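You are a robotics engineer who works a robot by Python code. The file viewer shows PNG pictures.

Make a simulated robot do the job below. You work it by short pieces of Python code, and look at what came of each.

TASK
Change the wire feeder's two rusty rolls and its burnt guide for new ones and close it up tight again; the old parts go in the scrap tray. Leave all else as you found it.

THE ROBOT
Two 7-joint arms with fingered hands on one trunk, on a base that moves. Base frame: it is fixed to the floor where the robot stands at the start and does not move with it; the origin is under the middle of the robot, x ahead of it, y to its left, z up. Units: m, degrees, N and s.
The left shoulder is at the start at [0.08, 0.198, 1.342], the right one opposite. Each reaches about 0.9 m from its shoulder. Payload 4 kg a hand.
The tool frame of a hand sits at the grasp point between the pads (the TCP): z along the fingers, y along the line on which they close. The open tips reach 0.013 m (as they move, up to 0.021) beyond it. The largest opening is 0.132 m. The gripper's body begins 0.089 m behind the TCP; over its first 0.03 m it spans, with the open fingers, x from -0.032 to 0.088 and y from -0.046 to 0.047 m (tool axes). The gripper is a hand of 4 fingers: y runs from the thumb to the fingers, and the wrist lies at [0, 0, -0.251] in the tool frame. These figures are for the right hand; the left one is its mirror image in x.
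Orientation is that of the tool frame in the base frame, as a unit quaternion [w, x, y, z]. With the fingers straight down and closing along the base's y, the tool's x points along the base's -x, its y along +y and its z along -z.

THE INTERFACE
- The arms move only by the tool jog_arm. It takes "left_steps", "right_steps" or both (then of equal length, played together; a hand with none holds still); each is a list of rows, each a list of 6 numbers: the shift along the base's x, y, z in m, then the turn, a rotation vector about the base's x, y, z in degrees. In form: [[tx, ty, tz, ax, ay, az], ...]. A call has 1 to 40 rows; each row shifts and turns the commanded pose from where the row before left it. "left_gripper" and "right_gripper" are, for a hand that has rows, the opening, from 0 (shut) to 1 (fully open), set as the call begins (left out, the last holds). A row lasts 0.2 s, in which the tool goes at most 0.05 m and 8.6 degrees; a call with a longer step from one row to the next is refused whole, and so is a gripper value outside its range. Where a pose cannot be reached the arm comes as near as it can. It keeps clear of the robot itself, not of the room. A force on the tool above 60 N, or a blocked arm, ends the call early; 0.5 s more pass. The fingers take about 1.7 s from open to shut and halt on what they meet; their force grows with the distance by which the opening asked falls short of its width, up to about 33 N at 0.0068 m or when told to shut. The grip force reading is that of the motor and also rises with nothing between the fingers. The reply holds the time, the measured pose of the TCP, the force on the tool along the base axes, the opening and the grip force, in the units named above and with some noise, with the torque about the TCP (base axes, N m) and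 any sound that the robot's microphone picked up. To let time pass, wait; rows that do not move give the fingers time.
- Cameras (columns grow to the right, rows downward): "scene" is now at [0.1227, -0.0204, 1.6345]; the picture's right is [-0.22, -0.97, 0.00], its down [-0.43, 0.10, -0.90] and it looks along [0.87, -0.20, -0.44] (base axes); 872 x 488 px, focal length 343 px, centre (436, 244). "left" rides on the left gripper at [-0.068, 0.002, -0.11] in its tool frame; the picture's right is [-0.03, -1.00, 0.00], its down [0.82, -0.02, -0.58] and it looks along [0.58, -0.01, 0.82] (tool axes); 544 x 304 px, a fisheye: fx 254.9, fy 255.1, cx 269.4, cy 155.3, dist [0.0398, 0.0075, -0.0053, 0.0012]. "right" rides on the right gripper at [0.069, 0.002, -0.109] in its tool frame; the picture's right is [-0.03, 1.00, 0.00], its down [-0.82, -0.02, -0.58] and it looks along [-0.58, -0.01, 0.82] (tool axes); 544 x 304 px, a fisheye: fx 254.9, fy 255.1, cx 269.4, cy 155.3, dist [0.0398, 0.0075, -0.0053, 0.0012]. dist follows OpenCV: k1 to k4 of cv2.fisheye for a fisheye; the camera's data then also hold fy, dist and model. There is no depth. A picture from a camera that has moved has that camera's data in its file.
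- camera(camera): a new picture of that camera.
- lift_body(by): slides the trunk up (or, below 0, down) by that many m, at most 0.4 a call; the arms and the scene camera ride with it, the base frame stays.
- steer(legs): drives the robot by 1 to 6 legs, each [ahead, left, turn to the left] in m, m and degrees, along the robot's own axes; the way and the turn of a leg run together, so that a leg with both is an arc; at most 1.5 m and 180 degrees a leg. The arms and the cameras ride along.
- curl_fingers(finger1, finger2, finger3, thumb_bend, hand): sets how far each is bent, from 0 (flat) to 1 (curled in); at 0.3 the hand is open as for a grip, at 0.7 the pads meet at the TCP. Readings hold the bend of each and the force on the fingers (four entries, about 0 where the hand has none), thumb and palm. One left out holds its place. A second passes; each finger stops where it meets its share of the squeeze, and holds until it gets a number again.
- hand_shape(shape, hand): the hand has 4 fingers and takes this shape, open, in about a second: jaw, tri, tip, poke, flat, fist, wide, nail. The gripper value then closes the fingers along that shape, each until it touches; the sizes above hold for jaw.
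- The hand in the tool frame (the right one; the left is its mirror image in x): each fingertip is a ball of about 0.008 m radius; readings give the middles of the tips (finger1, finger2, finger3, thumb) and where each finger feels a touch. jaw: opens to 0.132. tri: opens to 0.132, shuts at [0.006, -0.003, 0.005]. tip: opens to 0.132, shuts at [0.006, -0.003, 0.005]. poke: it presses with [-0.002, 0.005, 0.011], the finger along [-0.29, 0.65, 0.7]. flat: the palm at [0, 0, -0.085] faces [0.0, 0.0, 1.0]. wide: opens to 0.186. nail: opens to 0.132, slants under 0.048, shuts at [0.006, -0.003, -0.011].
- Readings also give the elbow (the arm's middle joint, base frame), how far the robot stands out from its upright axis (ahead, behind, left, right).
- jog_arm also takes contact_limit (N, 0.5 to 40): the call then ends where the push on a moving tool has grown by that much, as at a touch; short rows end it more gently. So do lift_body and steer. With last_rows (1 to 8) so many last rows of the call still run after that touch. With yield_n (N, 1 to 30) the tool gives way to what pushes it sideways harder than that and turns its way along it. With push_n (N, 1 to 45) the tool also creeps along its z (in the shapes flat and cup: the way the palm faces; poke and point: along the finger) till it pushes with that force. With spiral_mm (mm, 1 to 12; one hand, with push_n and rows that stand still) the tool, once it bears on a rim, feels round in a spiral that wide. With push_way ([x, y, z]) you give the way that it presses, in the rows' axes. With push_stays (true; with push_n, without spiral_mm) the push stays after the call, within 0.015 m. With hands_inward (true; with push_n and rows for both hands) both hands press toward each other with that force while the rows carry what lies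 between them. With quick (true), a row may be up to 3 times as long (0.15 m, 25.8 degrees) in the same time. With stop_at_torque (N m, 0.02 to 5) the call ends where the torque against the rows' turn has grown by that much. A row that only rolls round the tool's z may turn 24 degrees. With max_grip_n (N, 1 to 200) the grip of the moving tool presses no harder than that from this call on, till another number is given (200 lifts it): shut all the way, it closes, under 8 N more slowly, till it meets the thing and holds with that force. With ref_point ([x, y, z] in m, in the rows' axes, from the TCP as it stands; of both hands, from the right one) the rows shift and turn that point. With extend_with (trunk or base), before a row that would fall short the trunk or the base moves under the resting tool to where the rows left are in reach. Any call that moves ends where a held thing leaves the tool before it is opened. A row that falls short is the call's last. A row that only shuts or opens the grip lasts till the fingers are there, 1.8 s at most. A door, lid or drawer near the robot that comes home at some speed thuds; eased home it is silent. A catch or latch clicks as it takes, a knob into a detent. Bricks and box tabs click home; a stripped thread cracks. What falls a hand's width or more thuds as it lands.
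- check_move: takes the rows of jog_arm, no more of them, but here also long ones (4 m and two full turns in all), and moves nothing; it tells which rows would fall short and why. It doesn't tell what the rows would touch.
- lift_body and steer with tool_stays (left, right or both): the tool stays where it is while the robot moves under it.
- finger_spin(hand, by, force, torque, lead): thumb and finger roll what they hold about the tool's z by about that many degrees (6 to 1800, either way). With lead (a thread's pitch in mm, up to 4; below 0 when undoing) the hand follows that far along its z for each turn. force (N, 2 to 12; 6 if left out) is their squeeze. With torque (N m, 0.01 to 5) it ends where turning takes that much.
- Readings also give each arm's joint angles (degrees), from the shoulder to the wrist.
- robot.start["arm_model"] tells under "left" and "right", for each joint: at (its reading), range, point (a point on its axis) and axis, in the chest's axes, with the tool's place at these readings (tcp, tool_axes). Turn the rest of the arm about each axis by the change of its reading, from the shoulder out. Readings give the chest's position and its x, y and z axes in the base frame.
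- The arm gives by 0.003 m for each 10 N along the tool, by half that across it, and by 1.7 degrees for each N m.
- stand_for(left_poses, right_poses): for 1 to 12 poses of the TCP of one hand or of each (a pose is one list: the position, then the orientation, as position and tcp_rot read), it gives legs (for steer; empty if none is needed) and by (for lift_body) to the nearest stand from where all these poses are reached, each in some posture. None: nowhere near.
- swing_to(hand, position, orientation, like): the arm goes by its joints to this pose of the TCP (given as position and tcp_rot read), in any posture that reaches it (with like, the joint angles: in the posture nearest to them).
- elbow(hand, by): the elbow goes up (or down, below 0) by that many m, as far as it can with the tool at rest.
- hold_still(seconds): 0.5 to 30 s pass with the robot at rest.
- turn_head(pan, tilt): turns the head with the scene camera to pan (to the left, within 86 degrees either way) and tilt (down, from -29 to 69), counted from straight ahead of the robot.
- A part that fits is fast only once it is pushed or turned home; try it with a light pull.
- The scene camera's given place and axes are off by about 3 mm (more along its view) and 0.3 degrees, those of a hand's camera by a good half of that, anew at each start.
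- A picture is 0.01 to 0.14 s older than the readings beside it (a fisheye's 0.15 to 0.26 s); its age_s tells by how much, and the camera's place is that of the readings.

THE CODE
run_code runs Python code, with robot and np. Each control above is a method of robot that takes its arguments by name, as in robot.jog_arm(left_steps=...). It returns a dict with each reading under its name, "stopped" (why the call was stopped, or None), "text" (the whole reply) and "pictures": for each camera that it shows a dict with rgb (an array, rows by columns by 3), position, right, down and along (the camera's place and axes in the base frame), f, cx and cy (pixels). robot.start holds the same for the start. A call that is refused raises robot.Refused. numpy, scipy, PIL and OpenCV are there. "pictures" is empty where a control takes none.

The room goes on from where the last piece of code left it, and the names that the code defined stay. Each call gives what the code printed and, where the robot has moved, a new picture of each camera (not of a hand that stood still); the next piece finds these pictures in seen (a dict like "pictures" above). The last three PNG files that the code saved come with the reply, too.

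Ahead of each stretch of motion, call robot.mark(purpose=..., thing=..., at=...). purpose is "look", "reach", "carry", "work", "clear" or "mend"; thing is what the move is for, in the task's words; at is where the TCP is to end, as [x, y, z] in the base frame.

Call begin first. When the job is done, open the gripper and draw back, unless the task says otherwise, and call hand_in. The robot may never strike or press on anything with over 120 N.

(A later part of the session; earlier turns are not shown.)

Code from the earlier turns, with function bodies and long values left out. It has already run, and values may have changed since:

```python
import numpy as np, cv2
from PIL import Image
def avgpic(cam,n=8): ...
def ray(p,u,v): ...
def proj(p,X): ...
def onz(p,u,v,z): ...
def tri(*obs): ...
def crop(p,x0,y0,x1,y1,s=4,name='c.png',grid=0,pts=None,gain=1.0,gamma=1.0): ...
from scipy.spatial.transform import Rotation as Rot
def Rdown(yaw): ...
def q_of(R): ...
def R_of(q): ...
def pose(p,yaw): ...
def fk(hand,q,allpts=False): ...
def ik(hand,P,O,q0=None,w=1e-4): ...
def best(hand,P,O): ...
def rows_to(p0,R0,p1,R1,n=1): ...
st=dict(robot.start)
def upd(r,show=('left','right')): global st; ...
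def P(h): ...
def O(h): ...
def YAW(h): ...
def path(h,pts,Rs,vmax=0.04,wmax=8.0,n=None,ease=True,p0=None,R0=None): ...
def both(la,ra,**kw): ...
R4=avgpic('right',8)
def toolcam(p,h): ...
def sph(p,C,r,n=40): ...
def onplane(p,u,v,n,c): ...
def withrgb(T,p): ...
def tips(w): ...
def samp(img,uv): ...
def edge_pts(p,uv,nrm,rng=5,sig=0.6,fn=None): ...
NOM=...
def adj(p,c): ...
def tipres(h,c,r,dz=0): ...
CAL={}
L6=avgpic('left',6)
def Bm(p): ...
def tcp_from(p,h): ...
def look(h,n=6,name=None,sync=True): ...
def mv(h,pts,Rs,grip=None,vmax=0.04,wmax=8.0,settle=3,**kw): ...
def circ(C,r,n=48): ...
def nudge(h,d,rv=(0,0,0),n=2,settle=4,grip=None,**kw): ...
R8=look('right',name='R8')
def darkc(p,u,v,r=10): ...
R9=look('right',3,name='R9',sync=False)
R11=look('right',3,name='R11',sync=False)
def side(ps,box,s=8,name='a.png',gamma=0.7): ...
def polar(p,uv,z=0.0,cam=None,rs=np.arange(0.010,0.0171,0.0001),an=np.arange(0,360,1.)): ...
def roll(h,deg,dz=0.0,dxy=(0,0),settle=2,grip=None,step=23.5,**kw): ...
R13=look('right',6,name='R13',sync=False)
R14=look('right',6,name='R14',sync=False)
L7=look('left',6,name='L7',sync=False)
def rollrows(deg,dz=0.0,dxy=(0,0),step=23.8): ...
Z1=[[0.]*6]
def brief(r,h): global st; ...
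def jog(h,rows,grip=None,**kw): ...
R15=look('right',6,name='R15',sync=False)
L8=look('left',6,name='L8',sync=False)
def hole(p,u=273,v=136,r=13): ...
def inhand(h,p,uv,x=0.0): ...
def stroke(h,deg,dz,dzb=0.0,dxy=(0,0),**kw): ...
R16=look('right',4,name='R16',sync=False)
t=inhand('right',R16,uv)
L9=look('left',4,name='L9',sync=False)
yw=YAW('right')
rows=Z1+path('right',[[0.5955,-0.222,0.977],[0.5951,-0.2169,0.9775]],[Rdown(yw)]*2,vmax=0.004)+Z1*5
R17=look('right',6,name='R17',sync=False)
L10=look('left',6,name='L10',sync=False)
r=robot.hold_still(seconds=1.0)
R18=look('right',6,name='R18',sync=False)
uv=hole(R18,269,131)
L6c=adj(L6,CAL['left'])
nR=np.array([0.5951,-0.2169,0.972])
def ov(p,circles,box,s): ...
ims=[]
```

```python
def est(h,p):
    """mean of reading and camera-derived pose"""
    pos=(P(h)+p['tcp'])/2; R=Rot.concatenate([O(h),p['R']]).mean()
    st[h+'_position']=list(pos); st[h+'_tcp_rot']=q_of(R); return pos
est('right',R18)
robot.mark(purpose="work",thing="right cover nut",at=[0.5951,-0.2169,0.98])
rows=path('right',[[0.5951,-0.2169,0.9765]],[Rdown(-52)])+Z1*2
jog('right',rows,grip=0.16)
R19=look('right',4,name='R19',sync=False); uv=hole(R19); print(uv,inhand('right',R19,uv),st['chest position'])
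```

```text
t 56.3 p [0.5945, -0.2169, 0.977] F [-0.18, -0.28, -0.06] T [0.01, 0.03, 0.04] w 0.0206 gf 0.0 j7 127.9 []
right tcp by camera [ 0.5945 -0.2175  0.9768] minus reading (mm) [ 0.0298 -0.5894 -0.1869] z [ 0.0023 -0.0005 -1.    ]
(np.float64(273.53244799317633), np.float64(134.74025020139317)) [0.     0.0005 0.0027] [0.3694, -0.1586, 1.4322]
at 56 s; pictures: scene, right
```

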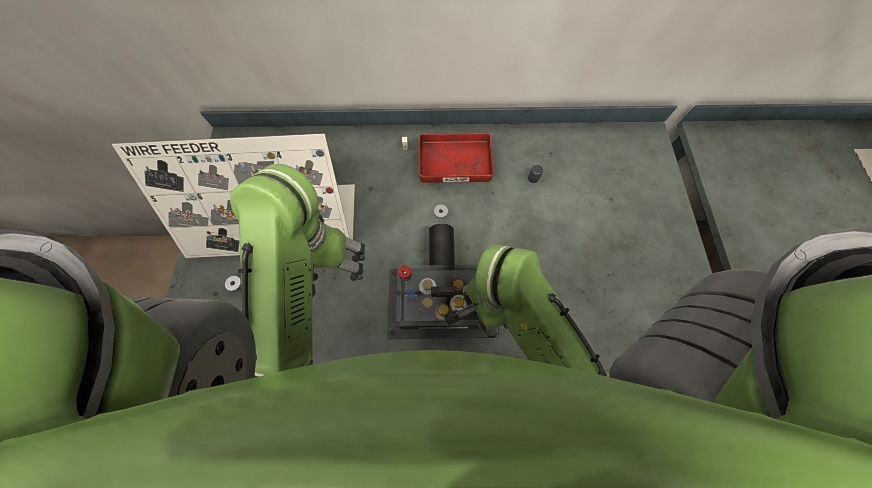

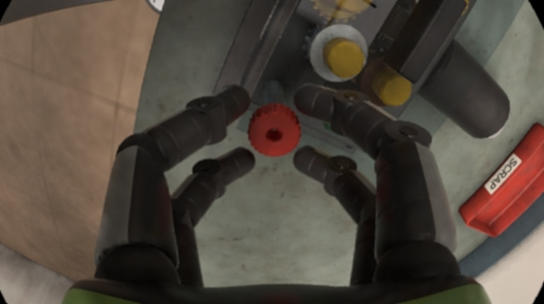

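```python
r=jog('right',[[0.0004,0.0002,-0.0012,0,0,0]]+Z1*2,grip=0.0)
print(st['right_fingertips'],st['right_finger forces'],[l for l in r['text'].split('\n') if 'touch' in l])
R20=look('right',4,name='R20',sync=False); uv=hole(R20); print(uv,inhand('right',R20,uv),st['chest position'])
r=jog('right',rollrows(270,0.001)+Z1*3)
print(st['right_fingertips'],st['right_finger forces'],[l for l in r['text'].split('\n') if 'touch' in l])
R21=look('right',4,name='R21',sync=False); uv=hole(R21); print(uv,inhand('right',R21,uv),st['chest position'])
side([R19,R20,R21],(240,100,305,170),8)
```

```text
t 57.4 p [0.596, -0.216, 0.975] F [0.04, 0.01, 0.44] T [0.04, 0.02, 0.0] w 0.0 gf 12.2 j7 128.3 []
[[0.0178, 0.0085, 0.0065], [-0.0186, 0.0094, 0.0064], [-0.0181, -0.0089, 0.0061], [0.0194, -0.0051, 0.0062]] [0.0, 1.2, 0.7, 0.0, 0.0, 0.0] ['right_touch: [-, [-0.0119, 0.0044, 0.0058], [-0.0124, -0.0076, 0.0059], -]']
right tcp by camera [ 0.595  -0.2168  0.9758] minus reading (mm) [-0.989  -0.7666  0.8444] z [ 0.0049  0.0009 -1.    ]
(np.float64(272.42563635088703), np.float64(137.18301661875043)) [ 0.     -0.0001  0.0003] [0.3695, -0.1587, 1.4323]
t 61.0 p [0.5964, -0.2162, 0.9762] F [-1.31, -0.37, -1.78] T [-0.01, 0.0, -0.05] w 0.0 gf 15.4 j7 -133.2 []
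[[0.0182, 0.006, 0.0054], [-0.0174, 0.0046, 0.0043], [-0.0178, -0.0049, 0.0038], [0.0189, -0.0036, 0.0056]] [0.0, 0.0, 0.0, 0.1, 0.0, 0.0] []
right tcp by camera [ 0.596  -0.218   0.9761] minus reading (mm) [-0.4422 -1.7575 -0.1361] z [-0.0003 -0.0063 -1.    ]
(np.float64(272.15771286867084), np.float64(135.58969042827815)) [ 0.     -0.0003  0.0019] [0.3698, -0.1584, 1.4183]
at 61 s; pictures: scene, right, a.png
```

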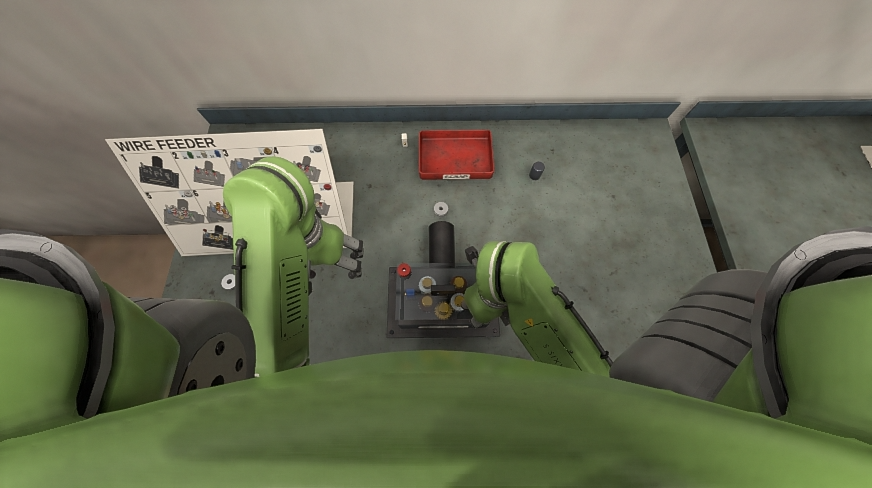

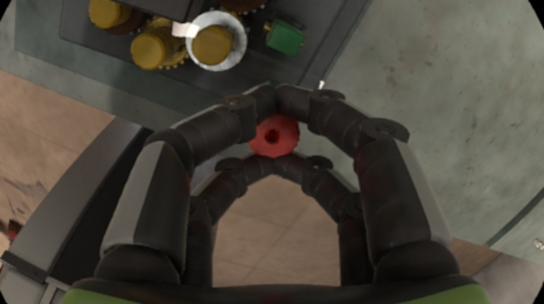

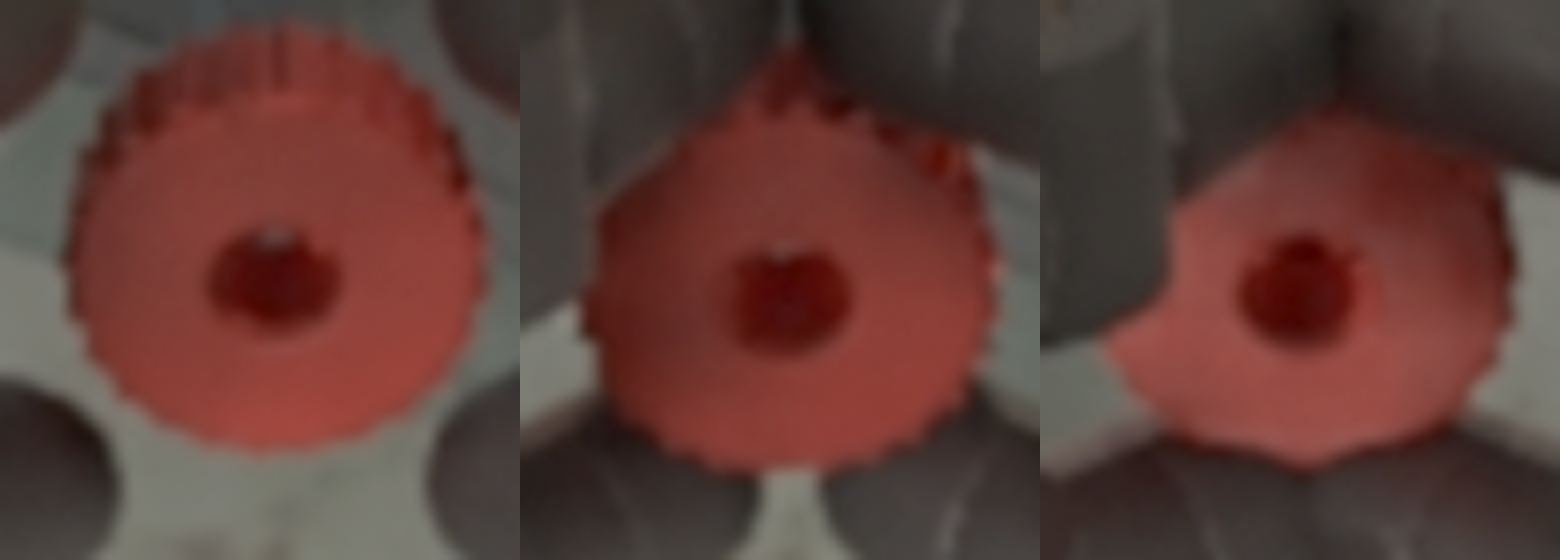

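```python
def stroke(h,deg,dz,dzb=0.0,dxy=(0,0),back=None,**kw):
    r=jog(h,Z1+rollrows(-deg if back is None else back,dzb,dxy)+Z1*3,grip=0.16)
    p=look(h,2,sync=False); uv=hole(p,*HUV[h]); t=inhand(h,p,uv); print('   open: in hand',np.round(uv,1),t,'top z %.4f'%((p['tcp'][2]+P(h)[2])/2-t[2]),'chest',st['chest position'][2],st[h+'_joint angles'])
    if r['stopped'] or np.linalg.norm(r[h+'_mean force'])>2 or abs(t[1])>0.002 or not -0.002<t[2]<0.004: raise RuntimeError('check')
    r=jog(h,Z1+rollrows(deg,dz)+Z1*3,grip=0.0,**kw)
    q=look(h,2,sync=False); uv=hole(q,*HUV[h]); t=inhand(h,q,uv); print('   shut: in hand',np.round(uv,1),t,'top z %.4f'%((q['tcp'][2]+P(h)[2])/2-t[2]),'chest',st['chest position'][2],st[h+'_joint angles'])
    return p,q
HUV={'right':(273,136),'left':(269,138)}
p,q=stroke('right',305,0.0011,dzb=0.0,back=-292)
side([R21,p,q],(240,100,305,170),8)
```

```text
t 65.4 p [0.5947, -0.2171, 0.9773] F [-0.37, -0.27, 0.07] T [-0.04, 0.01, 0.01] w 0.0216 gf 0.1 j7 147.3 []
right tcp by camera [ 0.5961 -0.2172  0.9765] minus reading (mm) [ 1.4474 -0.0746 -0.789 ] z [-0.0012 -0.0051 -1.    ]
   open: in hand [273.6 135.6] [0.     0.0005 0.0018] top z 0.9751 chest 1.4335 [-37.6, -40.7, 22.6, 132.5, 115.3, 153.1, 147.3]
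t 70.6 p [0.5949, -0.217, 0.9776] F [-0.77, -0.25, 0.02] T [0.0, -0.02, 0.0] w 0.0002 gf 20.2 j7 -144.3 []
right tcp by camera [ 0.5952 -0.2156  0.977 ] minus reading (mm) [ 0.2749  1.4054 -0.5939] z [ 0.0018 -0.0056 -1.    ]
   shut: in hand [272.9 136.3] [0.     0.0001 0.0012] top z 0.9761 chest 1.4187 [-37.8, -64.2, 57.0, 113.9, 128.3, 136.3, -144.3]
at 71 s; pictures: scene, right, a.png
```

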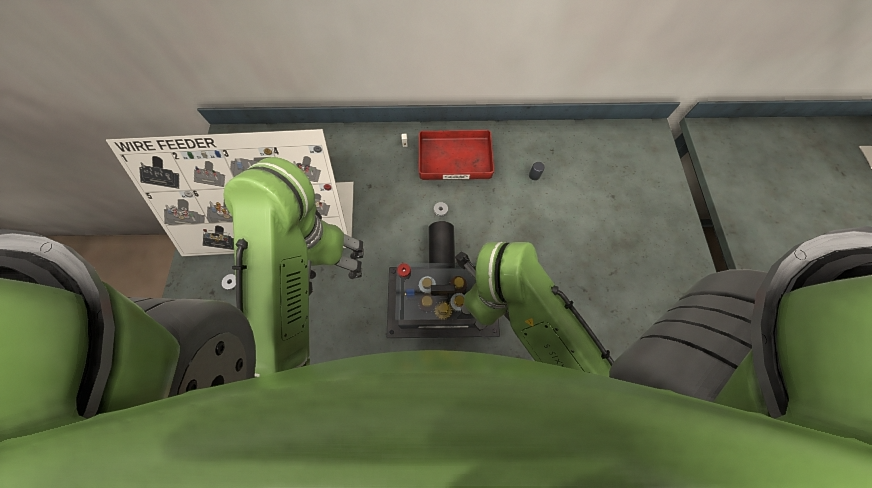

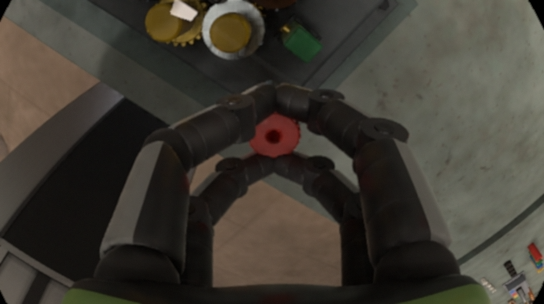

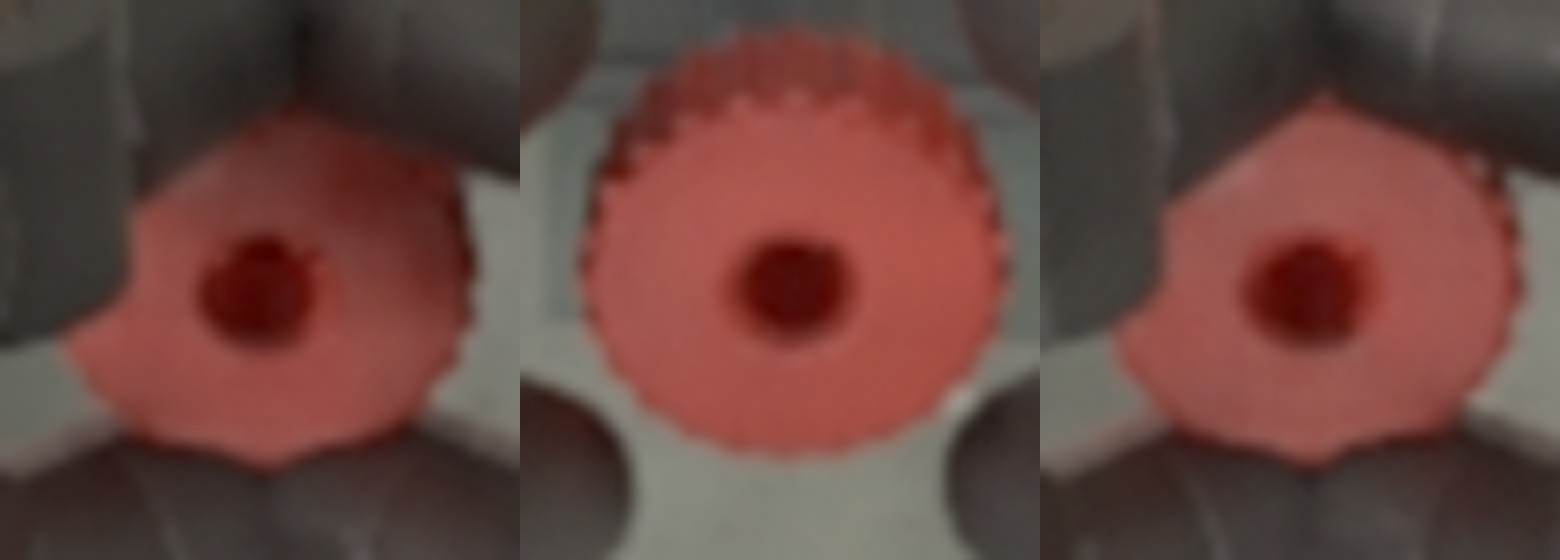

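```python
r=jog('right',[[0,0,0.0008,0,0,0]]*2+Z1*3)
if r['right_mean force'][2]<-1.5:
    p,q=stroke('right',305,0.0024,dzb=-0.0018)
    side([p,q],(240,100,305,170),8)
```

```text
t 71.7 p [0.595, -0.217, 0.9778] F [-2.67, -0.18, -2.22] T [0.03, 0.0, -0.02] w 0.0002 gf 22.1 j7 -144.5 []
t 76.1 p [0.5967, -0.2148, 0.9787] F [-0.04, 0.05, 0.17] T [0.02, 0.0, 0.0] w 0.0213 gf 0.0 j7 147.0 []
right tcp by camera [ 0.5962 -0.2178  0.9795] minus reading (mm) [-0.5121 -2.9664  0.8437] z [-0.0008  0.0005 -1.    ]
   open: in hand [270.2 134.7] [ 0.     -0.0013  0.0028] top z 0.9763 chest 1.433 [-37.1, -40.8, 23.1, 132.5, 115.3, 153.2, 147.0]
t 80.5 p [0.5945, -0.2164, 0.9794] F [-0.29, -2.09, -3.67] T [0.0, -0.01, -0.01] w 0.0 gf 22.4 j7 -146.1 []
right tcp by camera [ 0.5945 -0.2172  0.981 ] minus reading (mm) [-0.0134 -0.8058  1.5563] z [-0.0029 -0.0045 -1.    ]
   shut: in hand [272.1 134.4] [ 0.     -0.0003  0.0031] top z 0.9771 chest 1.419 [-37.4, -63.3, 56.2, 114.9, 127.1, 138.3, -146.1]
at 81 s; pictures: scene, a.png
```

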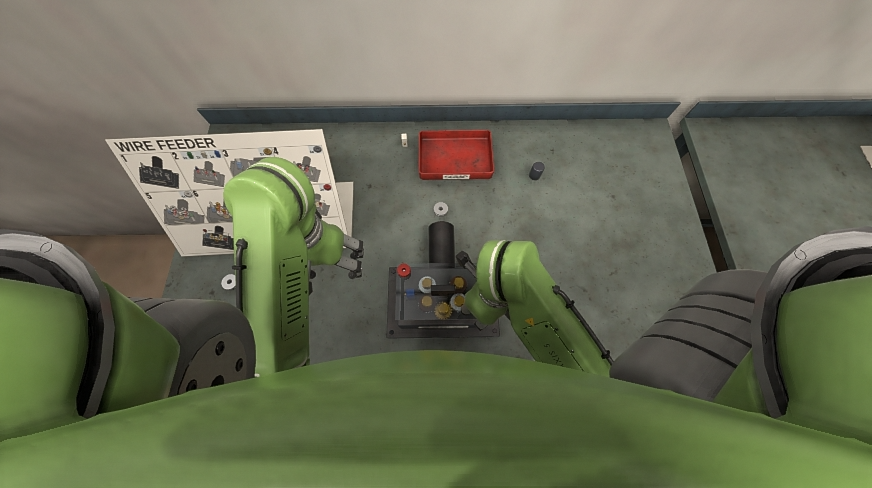

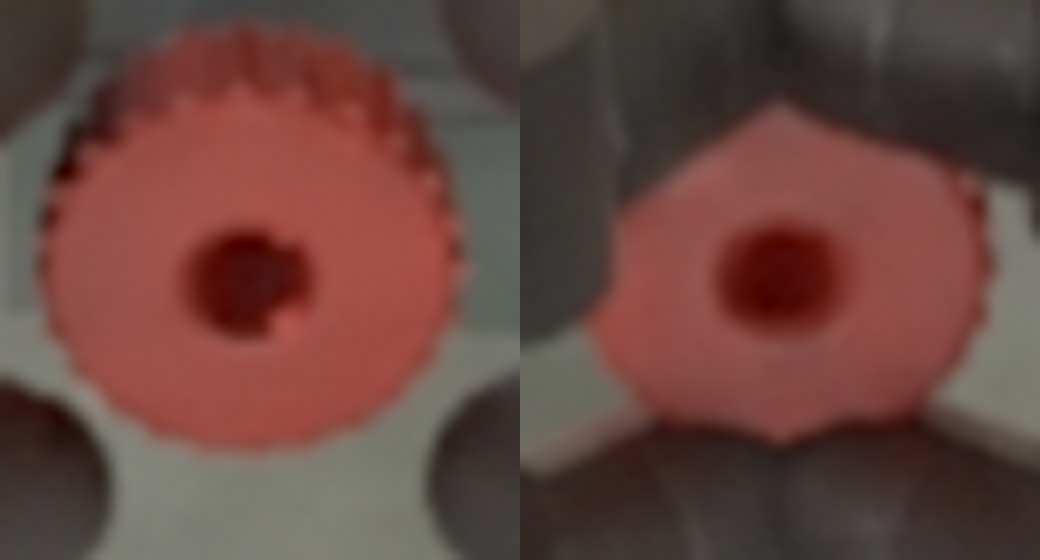

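```python
p,q=stroke('right',305,0.0022,dzb=-0.0032)
side([p,q],(240,100,305,170),8)
```

```text
t 86.1 p [0.597, -0.2148, 0.9776] F [-0.17, 0.07, -0.08] T [0.01, 0.01, 0.01] w 0.0211 gf 0.0 j7 147.1 []
right tcp by camera [ 0.5953 -0.2154  0.9761] minus reading (mm) [-1.6636 -0.6017 -1.5183] z [-0.0001  0.0016 -1.    ]
   open: in hand [271.1 137.7] [ 0.     -0.0008 -0.0002] top z 0.9771 chest 1.4324 [-37.2, -39.8, 21.5, 133.2, 115.5, 153.2, 147.1]
t 90.6 p [0.5942, -0.2157, 0.9808] F [-0.02, 0.16, -0.41] T [0.01, 0.02, 0.0] w 0.0 gf 15.0 j7 -145.2 []
right tcp by camera [ 0.5954 -0.2156  0.9808] minus reading (mm) [1.1719 0.1272 0.0227] z [-0.0019 -0.0028 -1.    ]
   shut: in hand [270.6 136.7] [ 0.     -0.0011  0.0008] top z 0.9800 chest 1.4234 [-37.5, -63.0, 55.3, 114.9, 128.0, 137.1, -145.2]
at 91 s; pictures: scene, a.png
```

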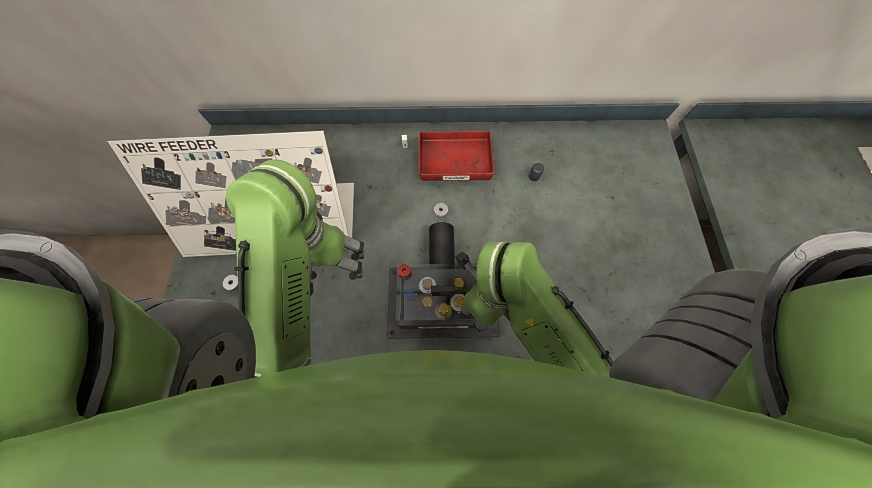

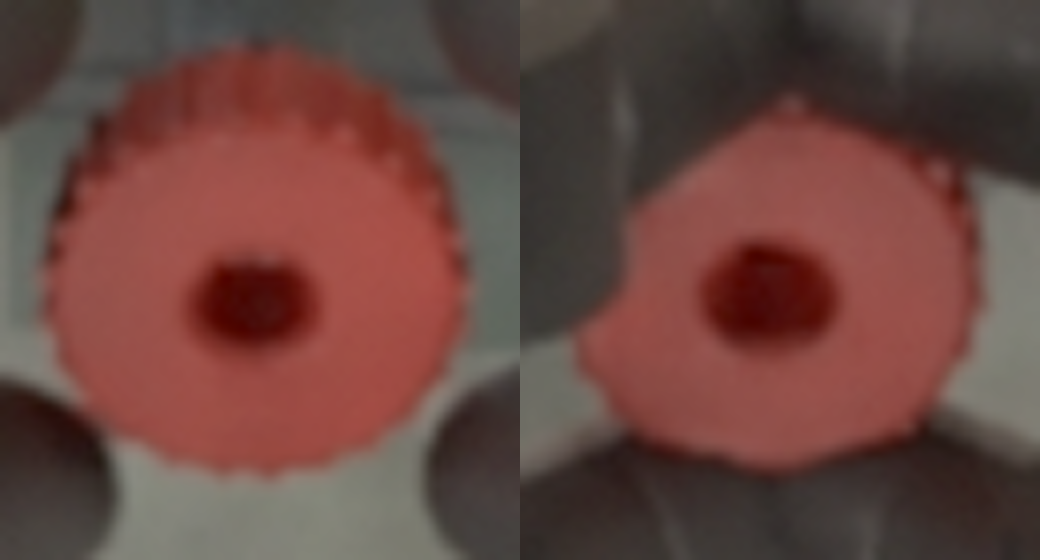

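```python
robot.mark(purpose="carry",thing="right cover nut",at=[0.60,-0.34,0.868])
r=jog('right',[[0,0,0.002,0,0,0],[0,0,0.004,0,0,0],[0,0,0.005,0,0,0],[0,0,0.005,0,0,0],[0,0,0.004,0,0,0]]+Z1*3,contact_limit=5)
R22=look('right',6,name='R22',sync=False); uv=hole(R22); print(uv,inhand('right',R22,uv),YAW('right'))
L11=look('left',6,name='L11',sync=False)
crop(R22,200,40,350,190,7,'a.png',10,gamma=0.7)
crop(L11,0,10,70,90,12,'b.png',10,gamma=0.7)
```

```text
t 93.2 p [0.5965, -0.2163, 1.0004] F [-0.08, -0.07, -0.13] T [0.02, 0.01, -0.01] w 0.0 gf 14.9 j7 -149.9 []
right tcp by camera [ 0.5968 -0.2174  0.9987] minus reading (mm) [ 0.3333 -1.1218 -1.7271] z [-0.0016 -0.0021 -1.    ]
(np.float64(270.78611217568783), np.float64(136.685995418854)) [ 0.     -0.001   0.0008] -128.92025647337914
left tcp by camera [0.61   0.0798 1.0569] minus reading (mm) [0.3593 0.063  0.1425] z [ 0.      0.0029 -1.    ]
at 93 s; pictures: scene, right, a.png, b.png
```

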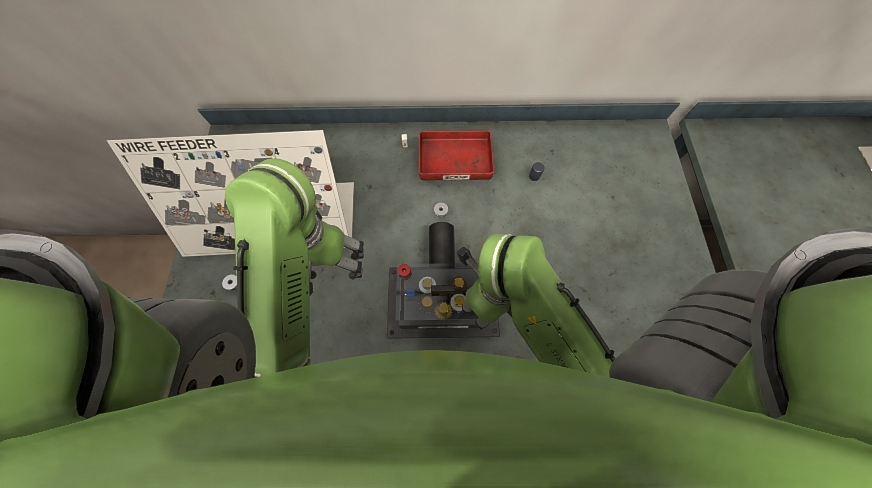

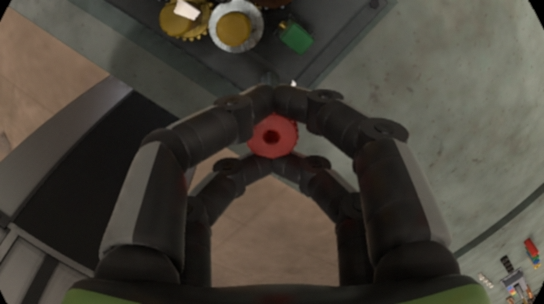

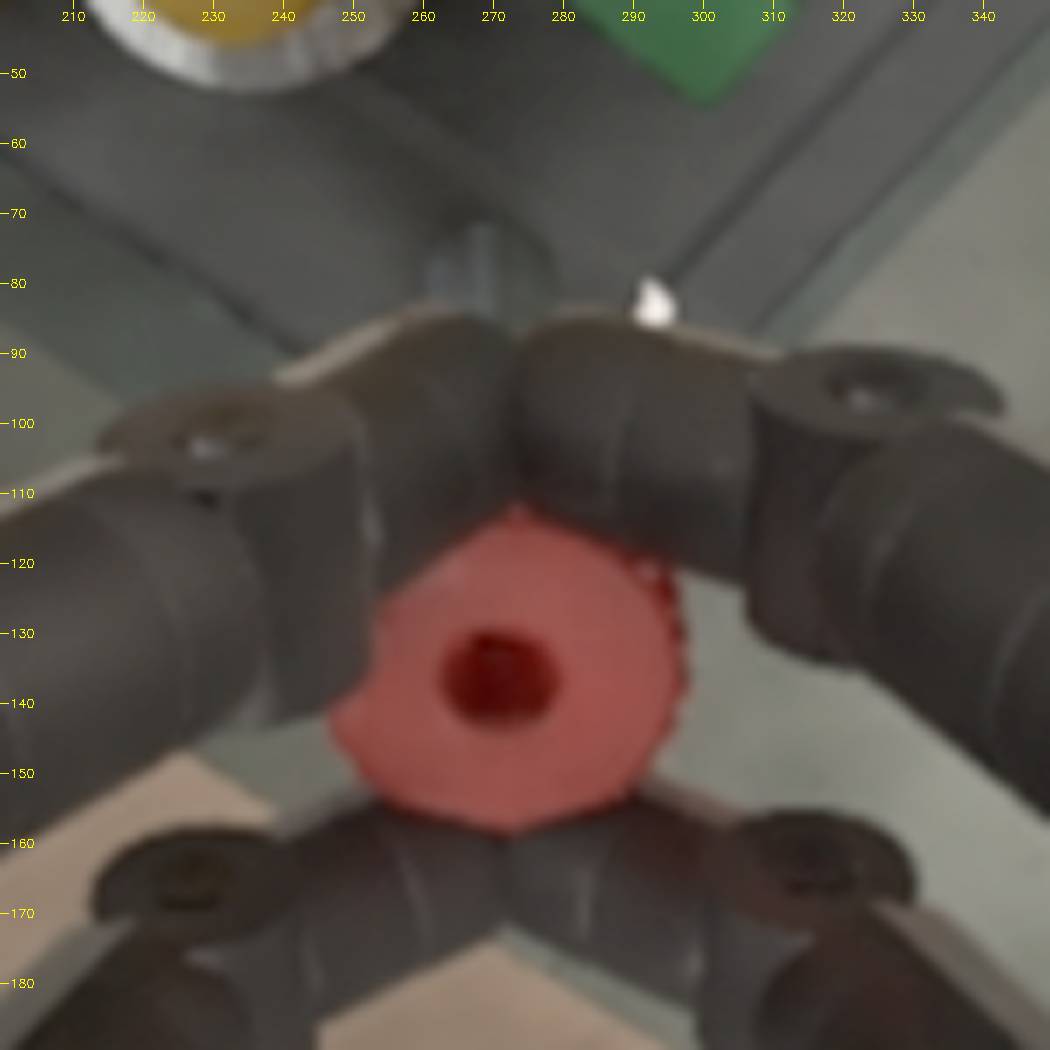

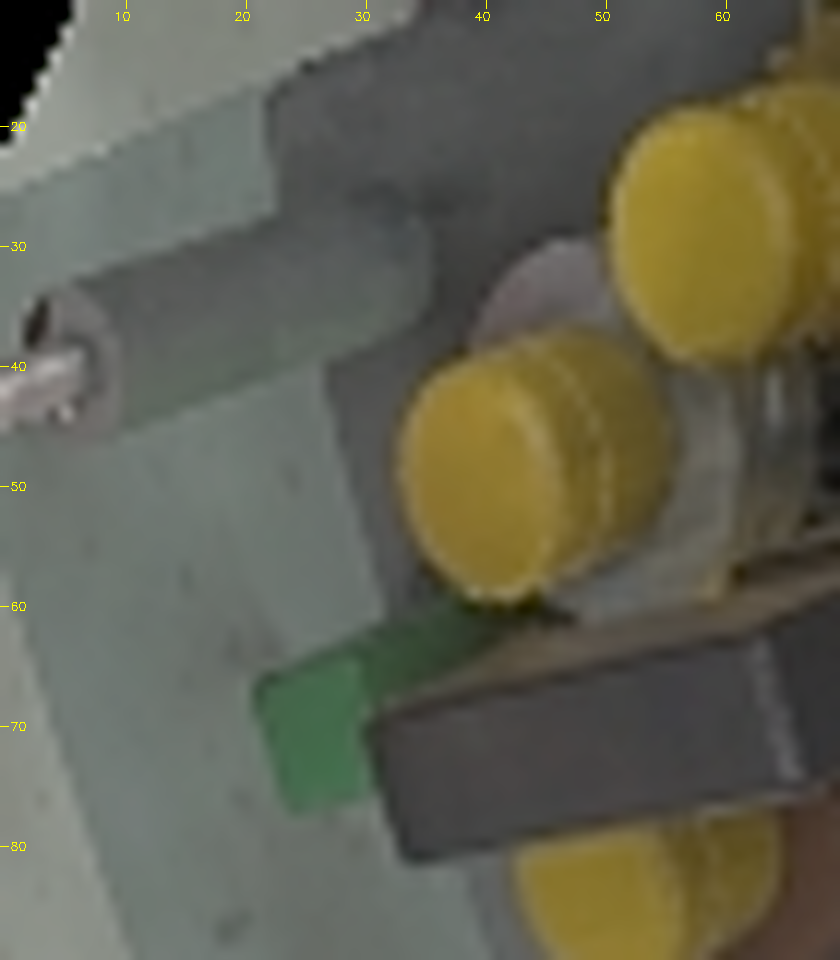

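```python
FC=np.array([0.621,-0.1295,0]); FY=11.0
def fw(u,v,z):
    c,s=np.cos(np.radians(FY)),np.sin(np.radians(FY)); return FC+np.array([c*u-s*v,s*u+c*v,z])
def wf(p):
    c,s=np.cos(np.radians(FY)),np.sin(np.radians(FY)); d=np.array(p)-FC; return np.array([c*d[0]+s*d[1],-s*d[0]+c*d[1],d[2]])
est('right',R22); est('left',L11)
def mv2(la,ra,lg=None,rg=None,settle=3,vmax=0.04,**kw):
    a,b=both(la,ra,vmax=vmax); a+=Z1*settle; b+=Z1*settle
    c=robot.check_move(left_steps=a,right_steps=b)
    if not c['text'].startswith('every row'): print(c['text']); raise RuntimeError('not in reach')
    k=dict(left_steps=a,right_steps=b)
    if lg is not None: k['left_gripper']=float(lg)
    if rg is not None: k['right_gripper']=float(rg)
    r=robot.jog_arm(**k,**kw); brief(r,'left'); brief(r,'right'); return r
NRP=fw(0.02,-0.20,0.885)
robot.mark(purpose="carry",thing="right cover nut",at=list(map(float,NRP)))
mv2(([[0.625,0.04,1.045],[0.6465,-0.0405,1.003]],[Rdown(140),Rdown(75)]),([fw(-0.01,-0.17,0.99),fw(0.02,-0.20,0.93),NRP],[Rdown(175),Rdown(120),Rdown(101)]),lg=0.3)
print(st['left_joint angles'],st['right_joint angles'],st['chest position'])
L12=look('left',6,name='L12',sync=False); R23=look('right',4,name='R23',sync=False)
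crop(L12,130,0,420,200,5,'a.png',10,gamma=0.7)
```

```text
t 97.7 p [0.6457, -0.0411, 0.9978] F [0.19, -0.13, 0.12] T [-0.01, -0.03, -0.02] w 0.0391 gf 0.0 j7 -46.7 []
t 97.7 p [0.6782, -0.3188, 0.8869] F [0.14, -0.34, 0.01] T [0.01, -0.01, 0.0] w 0.0 gf 15.3 j7 -50.1 []
[-32.1, -58.2, 78.8, 88.0, 126.2, 139.6, -46.7] [4.6, -36.3, 20.0, 117.7, 135.0, 126.8, -50.1] [0.3691, -0.1579, 1.4189]
left tcp by camera [ 0.6472 -0.041   0.9973] minus reading (mm) [ 1.5296  0.1112 -0.5341] z [-0.0024  0.0026 -1.    ]
right tcp by camera [ 0.678  -0.3179  0.8853] minus reading (mm) [-0.2266  0.9212 -1.6286] z [ 0.0009 -0.0016 -1.    ]
at 98 s; pictures: scene, right, left, a.png
```

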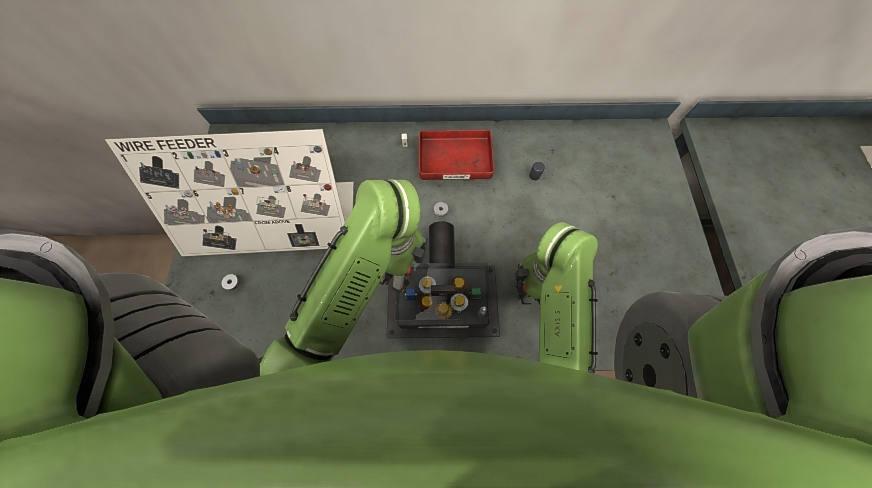

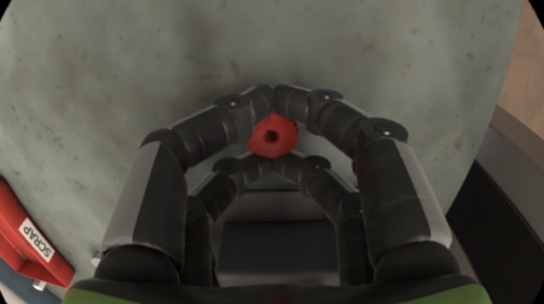

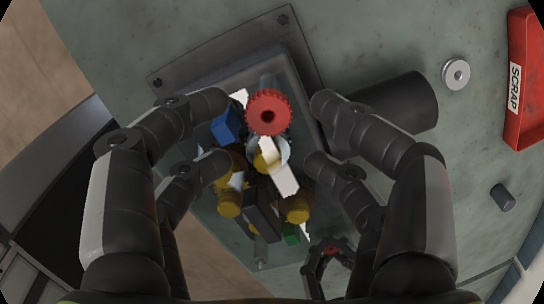

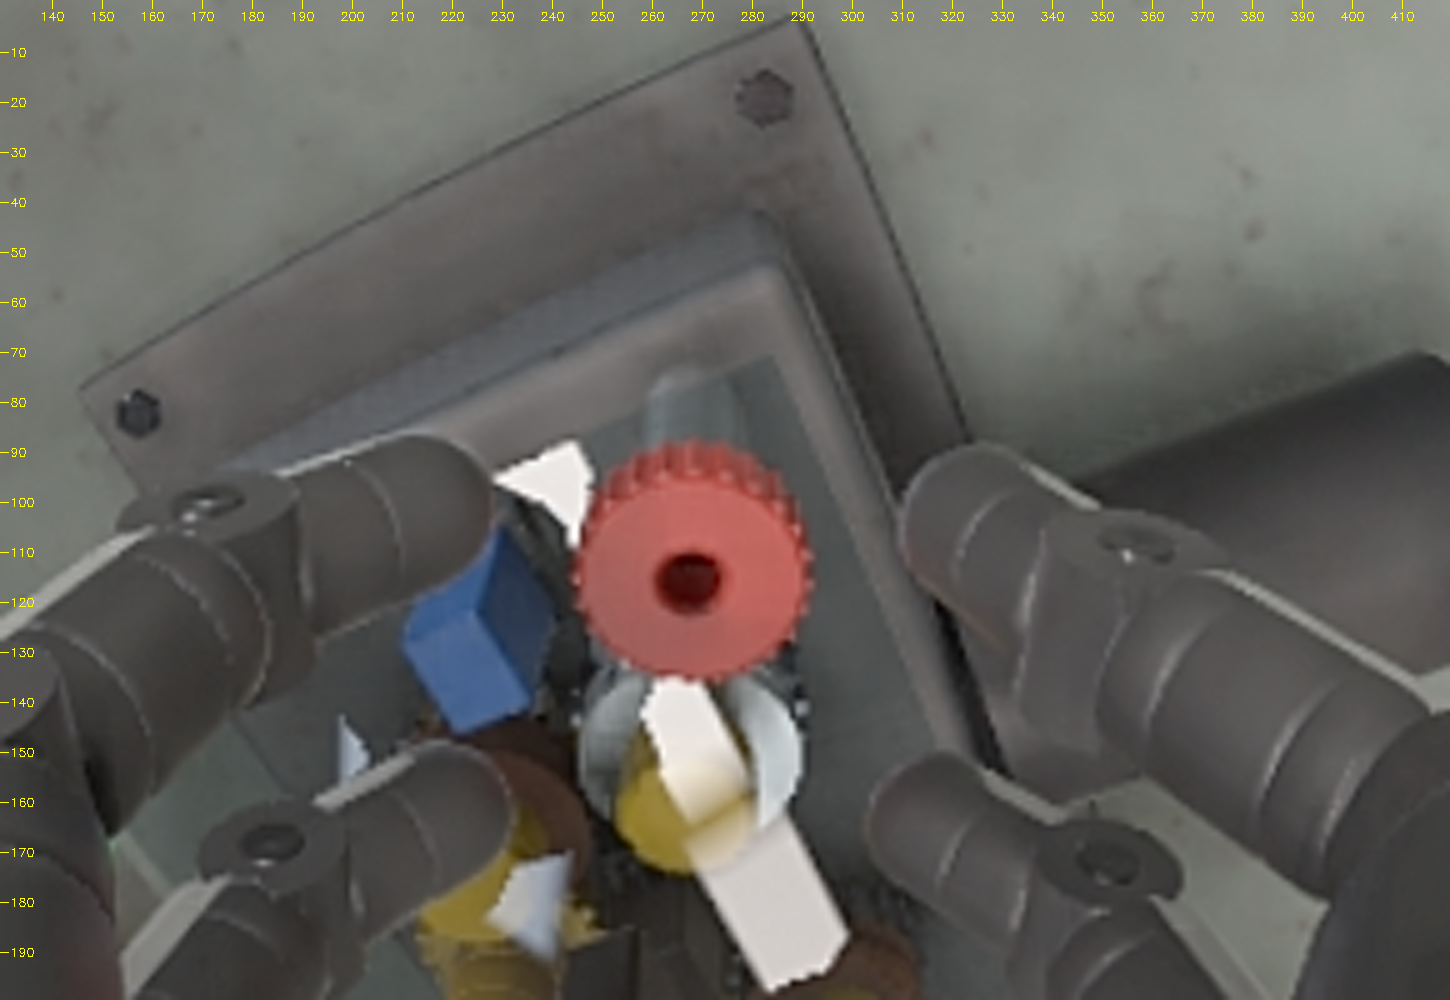

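```python
def down(h,dist,step=0.003,lim=3,**kw):
    n=int(np.ceil(dist/step)); return jog(h,[[0,0,-dist/n,0,0,0]]*n,contact_limit=lim,**kw)
r=down('right',0.024)
R24=look('right',4,name='R24',sync=False); uv=hole(R24); print(uv,inhand('right',R24,uv),st['right_finger forces'],st['left_position'])
```

```text
t 100.0 p [0.6789, -0.3199, 0.8656] F [-0.4, 1.3, 0.6] T [0.04, 0.01, -0.01] w 0.0 gf 19.7 j7 -47.5 ["stopped in row 8 (right hand): the force on the tool changed by as much as was asked; the commanded pose now lies on the row's line, as far along as the tool got"]
right tcp by camera [ 0.679  -0.3196  0.8663] minus reading (mm) [0.0805 0.3307 0.7074] z [ 0.0002 -0.0012 -1.    ]
(np.float64(271.427610131238), np.float64(136.88981303463456)) [ 0.     -0.0006  0.0006] [0.1, 0.1, 0.0, 0.1, 0.0, 0.0] [0.6462, -0.0411, 0.9978]
at 100 s; pictures: scene, right
```

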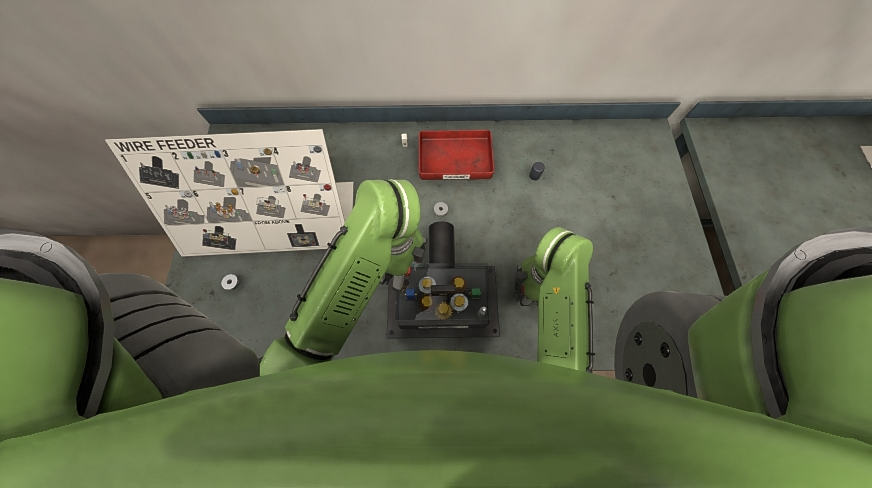

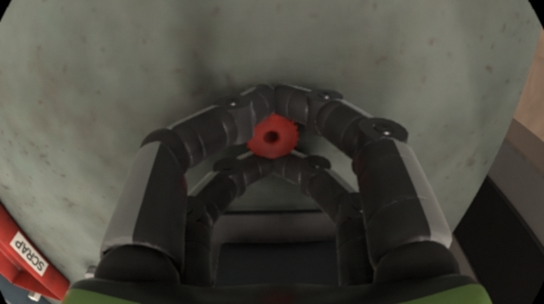

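```python
NRP=est('right',R24); print('nutR parked',NRP)
uv=hole(L12,267.5,116); nL=onz(L12,*uv,0.9722); print(uv,nL,tri((L12,*uv),(adj(L6,CAL['left']),125,107.6),(adj(R4,CAL['right']),503.3,140.2)))
est('left',L12)
rel=nL-L12['tcp']; tgt=P('left')+rel; print(tgt)
robot.mark(purpose="clear",thing="right cover nut",at=list(map(float,fw(0.01,-0.2,1.0))))
jog('right',Z1,grip=0.2)
robot.mark(purpose="reach",thing="left cover nut",at=[float(tgt[0]),float(tgt[1]),0.9745])
mv2(([[tgt[0],tgt[1],0.985],[tgt[0],tgt[1],0.9755]],[Rdown(10),Rdown(-20)]),([NRP+[0,0,0.03],fw(0.01,-0.21,1.0)],[Rdown(101),Rdown(101)]),lg=0.16,settle=4)
L13=look('left',4,name='L13',sync=False); uv=hole(L13,269,135); print(uv,inhand('left',L13,uv),st['chest position'],st['left_joint angles'])
R25=look('right',4,name='R25',sync=False)
```

```text
nutR parked [ 0.6789 -0.3197  0.866 ]
(np.float64(267.21263071179374), np.float64(116.11652531546584)) [ 0.6468 -0.0394  0.9722] (array([ 0.6465, -0.0395,  0.9717]), [0.0002, 0.0001, 0.0003])
[ 0.6463 -0.0395  0.9725]
t 101.0 p [0.6779, -0.3205, 0.8668] F [-0.25, 0.1, 0.7] T [-0.03, -0.04, 0.03] w 0.0287 gf 2.7 j7 -47.4 []
right hand would fall short: row 11, 12, 13, 14 (row 11: the arm would meet the robot's body; short by 0.011 m and 0.0 degrees; no clear posture reaches the last pose from here; it does with the base -0.071 m ahead and 0.071 to the left; it does with the tool turned by [-8.0, -12.0, 0.0] degrees about the base axes; with extend_with the robot looks for a place from which the rows are in reach)
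left fingertips at the last pose, as now bent (base frame): [[0.673, -0.019, 0.97], [0.639, -0.007, 0.97], [0.62, -0.06, 0.97], [0.654, -0.071, 0.971]]
right fingertips at the last pose, as now bent (base frame): [[0.654, -0.356, 0.994], [0.647, -0.32, 0.994], [0.69, -0.312, 0.994], [0.698, -0.348, 0.994]]
Traceback (most recent call last):
  File "code43", line 9, in <module>
    mv2(([[tgt[0],tgt[1],0.985],[tgt[0],tgt[1],0.9755]],[Rdown(10),Rdown(-20)]),([NRP+[0,0,0.03],fw(0.01,-0.21,1.0)],[Rdown(101),Rdown(101)]),lg=0.16,settle=4)
    ~~~^^^^^^^^^^^^^^^^^^^^^^^^^^^^^^^^^^^^^^^^^^^^^^^^^^^^^^^^^^^^^^^^^^^^^^^^^^^^^^^^^^^^^^^^^^^^^^^^^^^^^^^^^^^^^^^^^^^^^^^^^^^^^^^^^^^^^^^^^^^^^^^^^^^^^^^^
  File "code41", line 11, in mv2
    if not c['text'].startswith('every row'): print(c['text']); raise RuntimeError('not in reach')
                                                                ^^^^^^^^^^^^^^^^^^^^^^^^^^^^^^^^^^
RuntimeError: not in reach
at 101 s; pictures: scene, right
```

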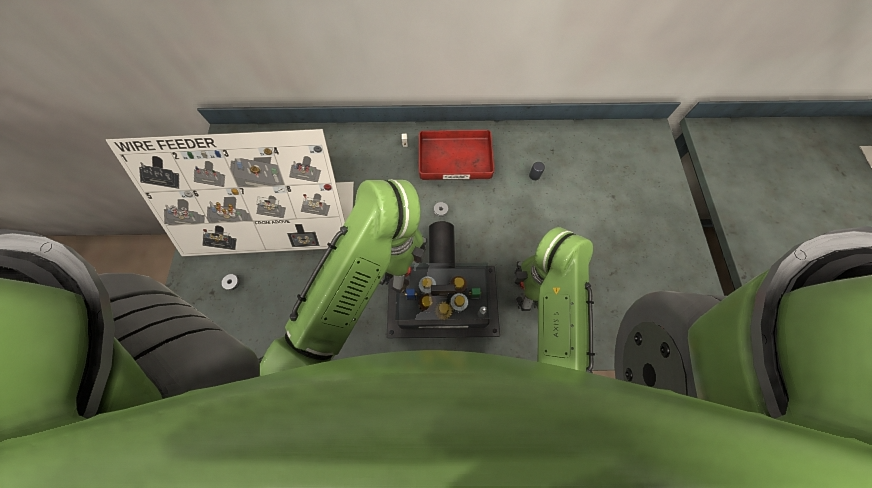

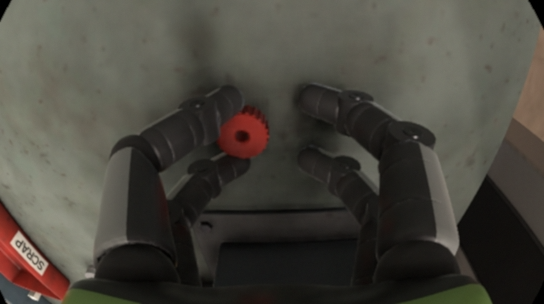

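```python
r=robot.hold_still(seconds=0.5); brief(r,'right'); print(st['right_fingertips'],st['right_finger forces'],[l for l in r['text'].split('\n') if 'touch' in l])
R25=look('right',6,name='R25',sync=False)
crop(R25,180,70,350,200,8,'a.png',10,gamma=0.7)
L13=look('left',6,name='L13',sync=False)
crop(L13,280,220,380,304,10,'b.png',10,gamma=0.7)
```

```text
t 101.5 p [0.6787, -0.3199, 0.8665] F [0.06, 0.05, 0.6] T [0.0, 0.02, 0.04] w 0.0193 gf 6.0 j7 -47.4 []
[[0.018, 0.0049, -0.0012], [-0.0177, 0.0049, -0.0002], [-0.0176, -0.0066, -0.0006], [0.0189, -0.01, 0.0011]] [2.0, 0.1, 0.1, 0.1, 2.9, 0.1] ['right_touch: [[0.0139, 0.0009, 0.0], -, -, [0.0131, -0.0086, 0.0001]]']
right tcp by camera [ 0.6779 -0.3195  0.8653] minus reading (mm) [-0.7851  0.3654 -1.1601] z [ 0.0003 -0.0036 -1.    ]
left tcp by camera [ 0.6476 -0.041   0.9973] minus reading (mm) [ 1.5536 -0.0114 -0.5239] z [-0.0025  0.0024 -1.    ]
at 102 s; pictures: scene, right, a.png, b.png
```

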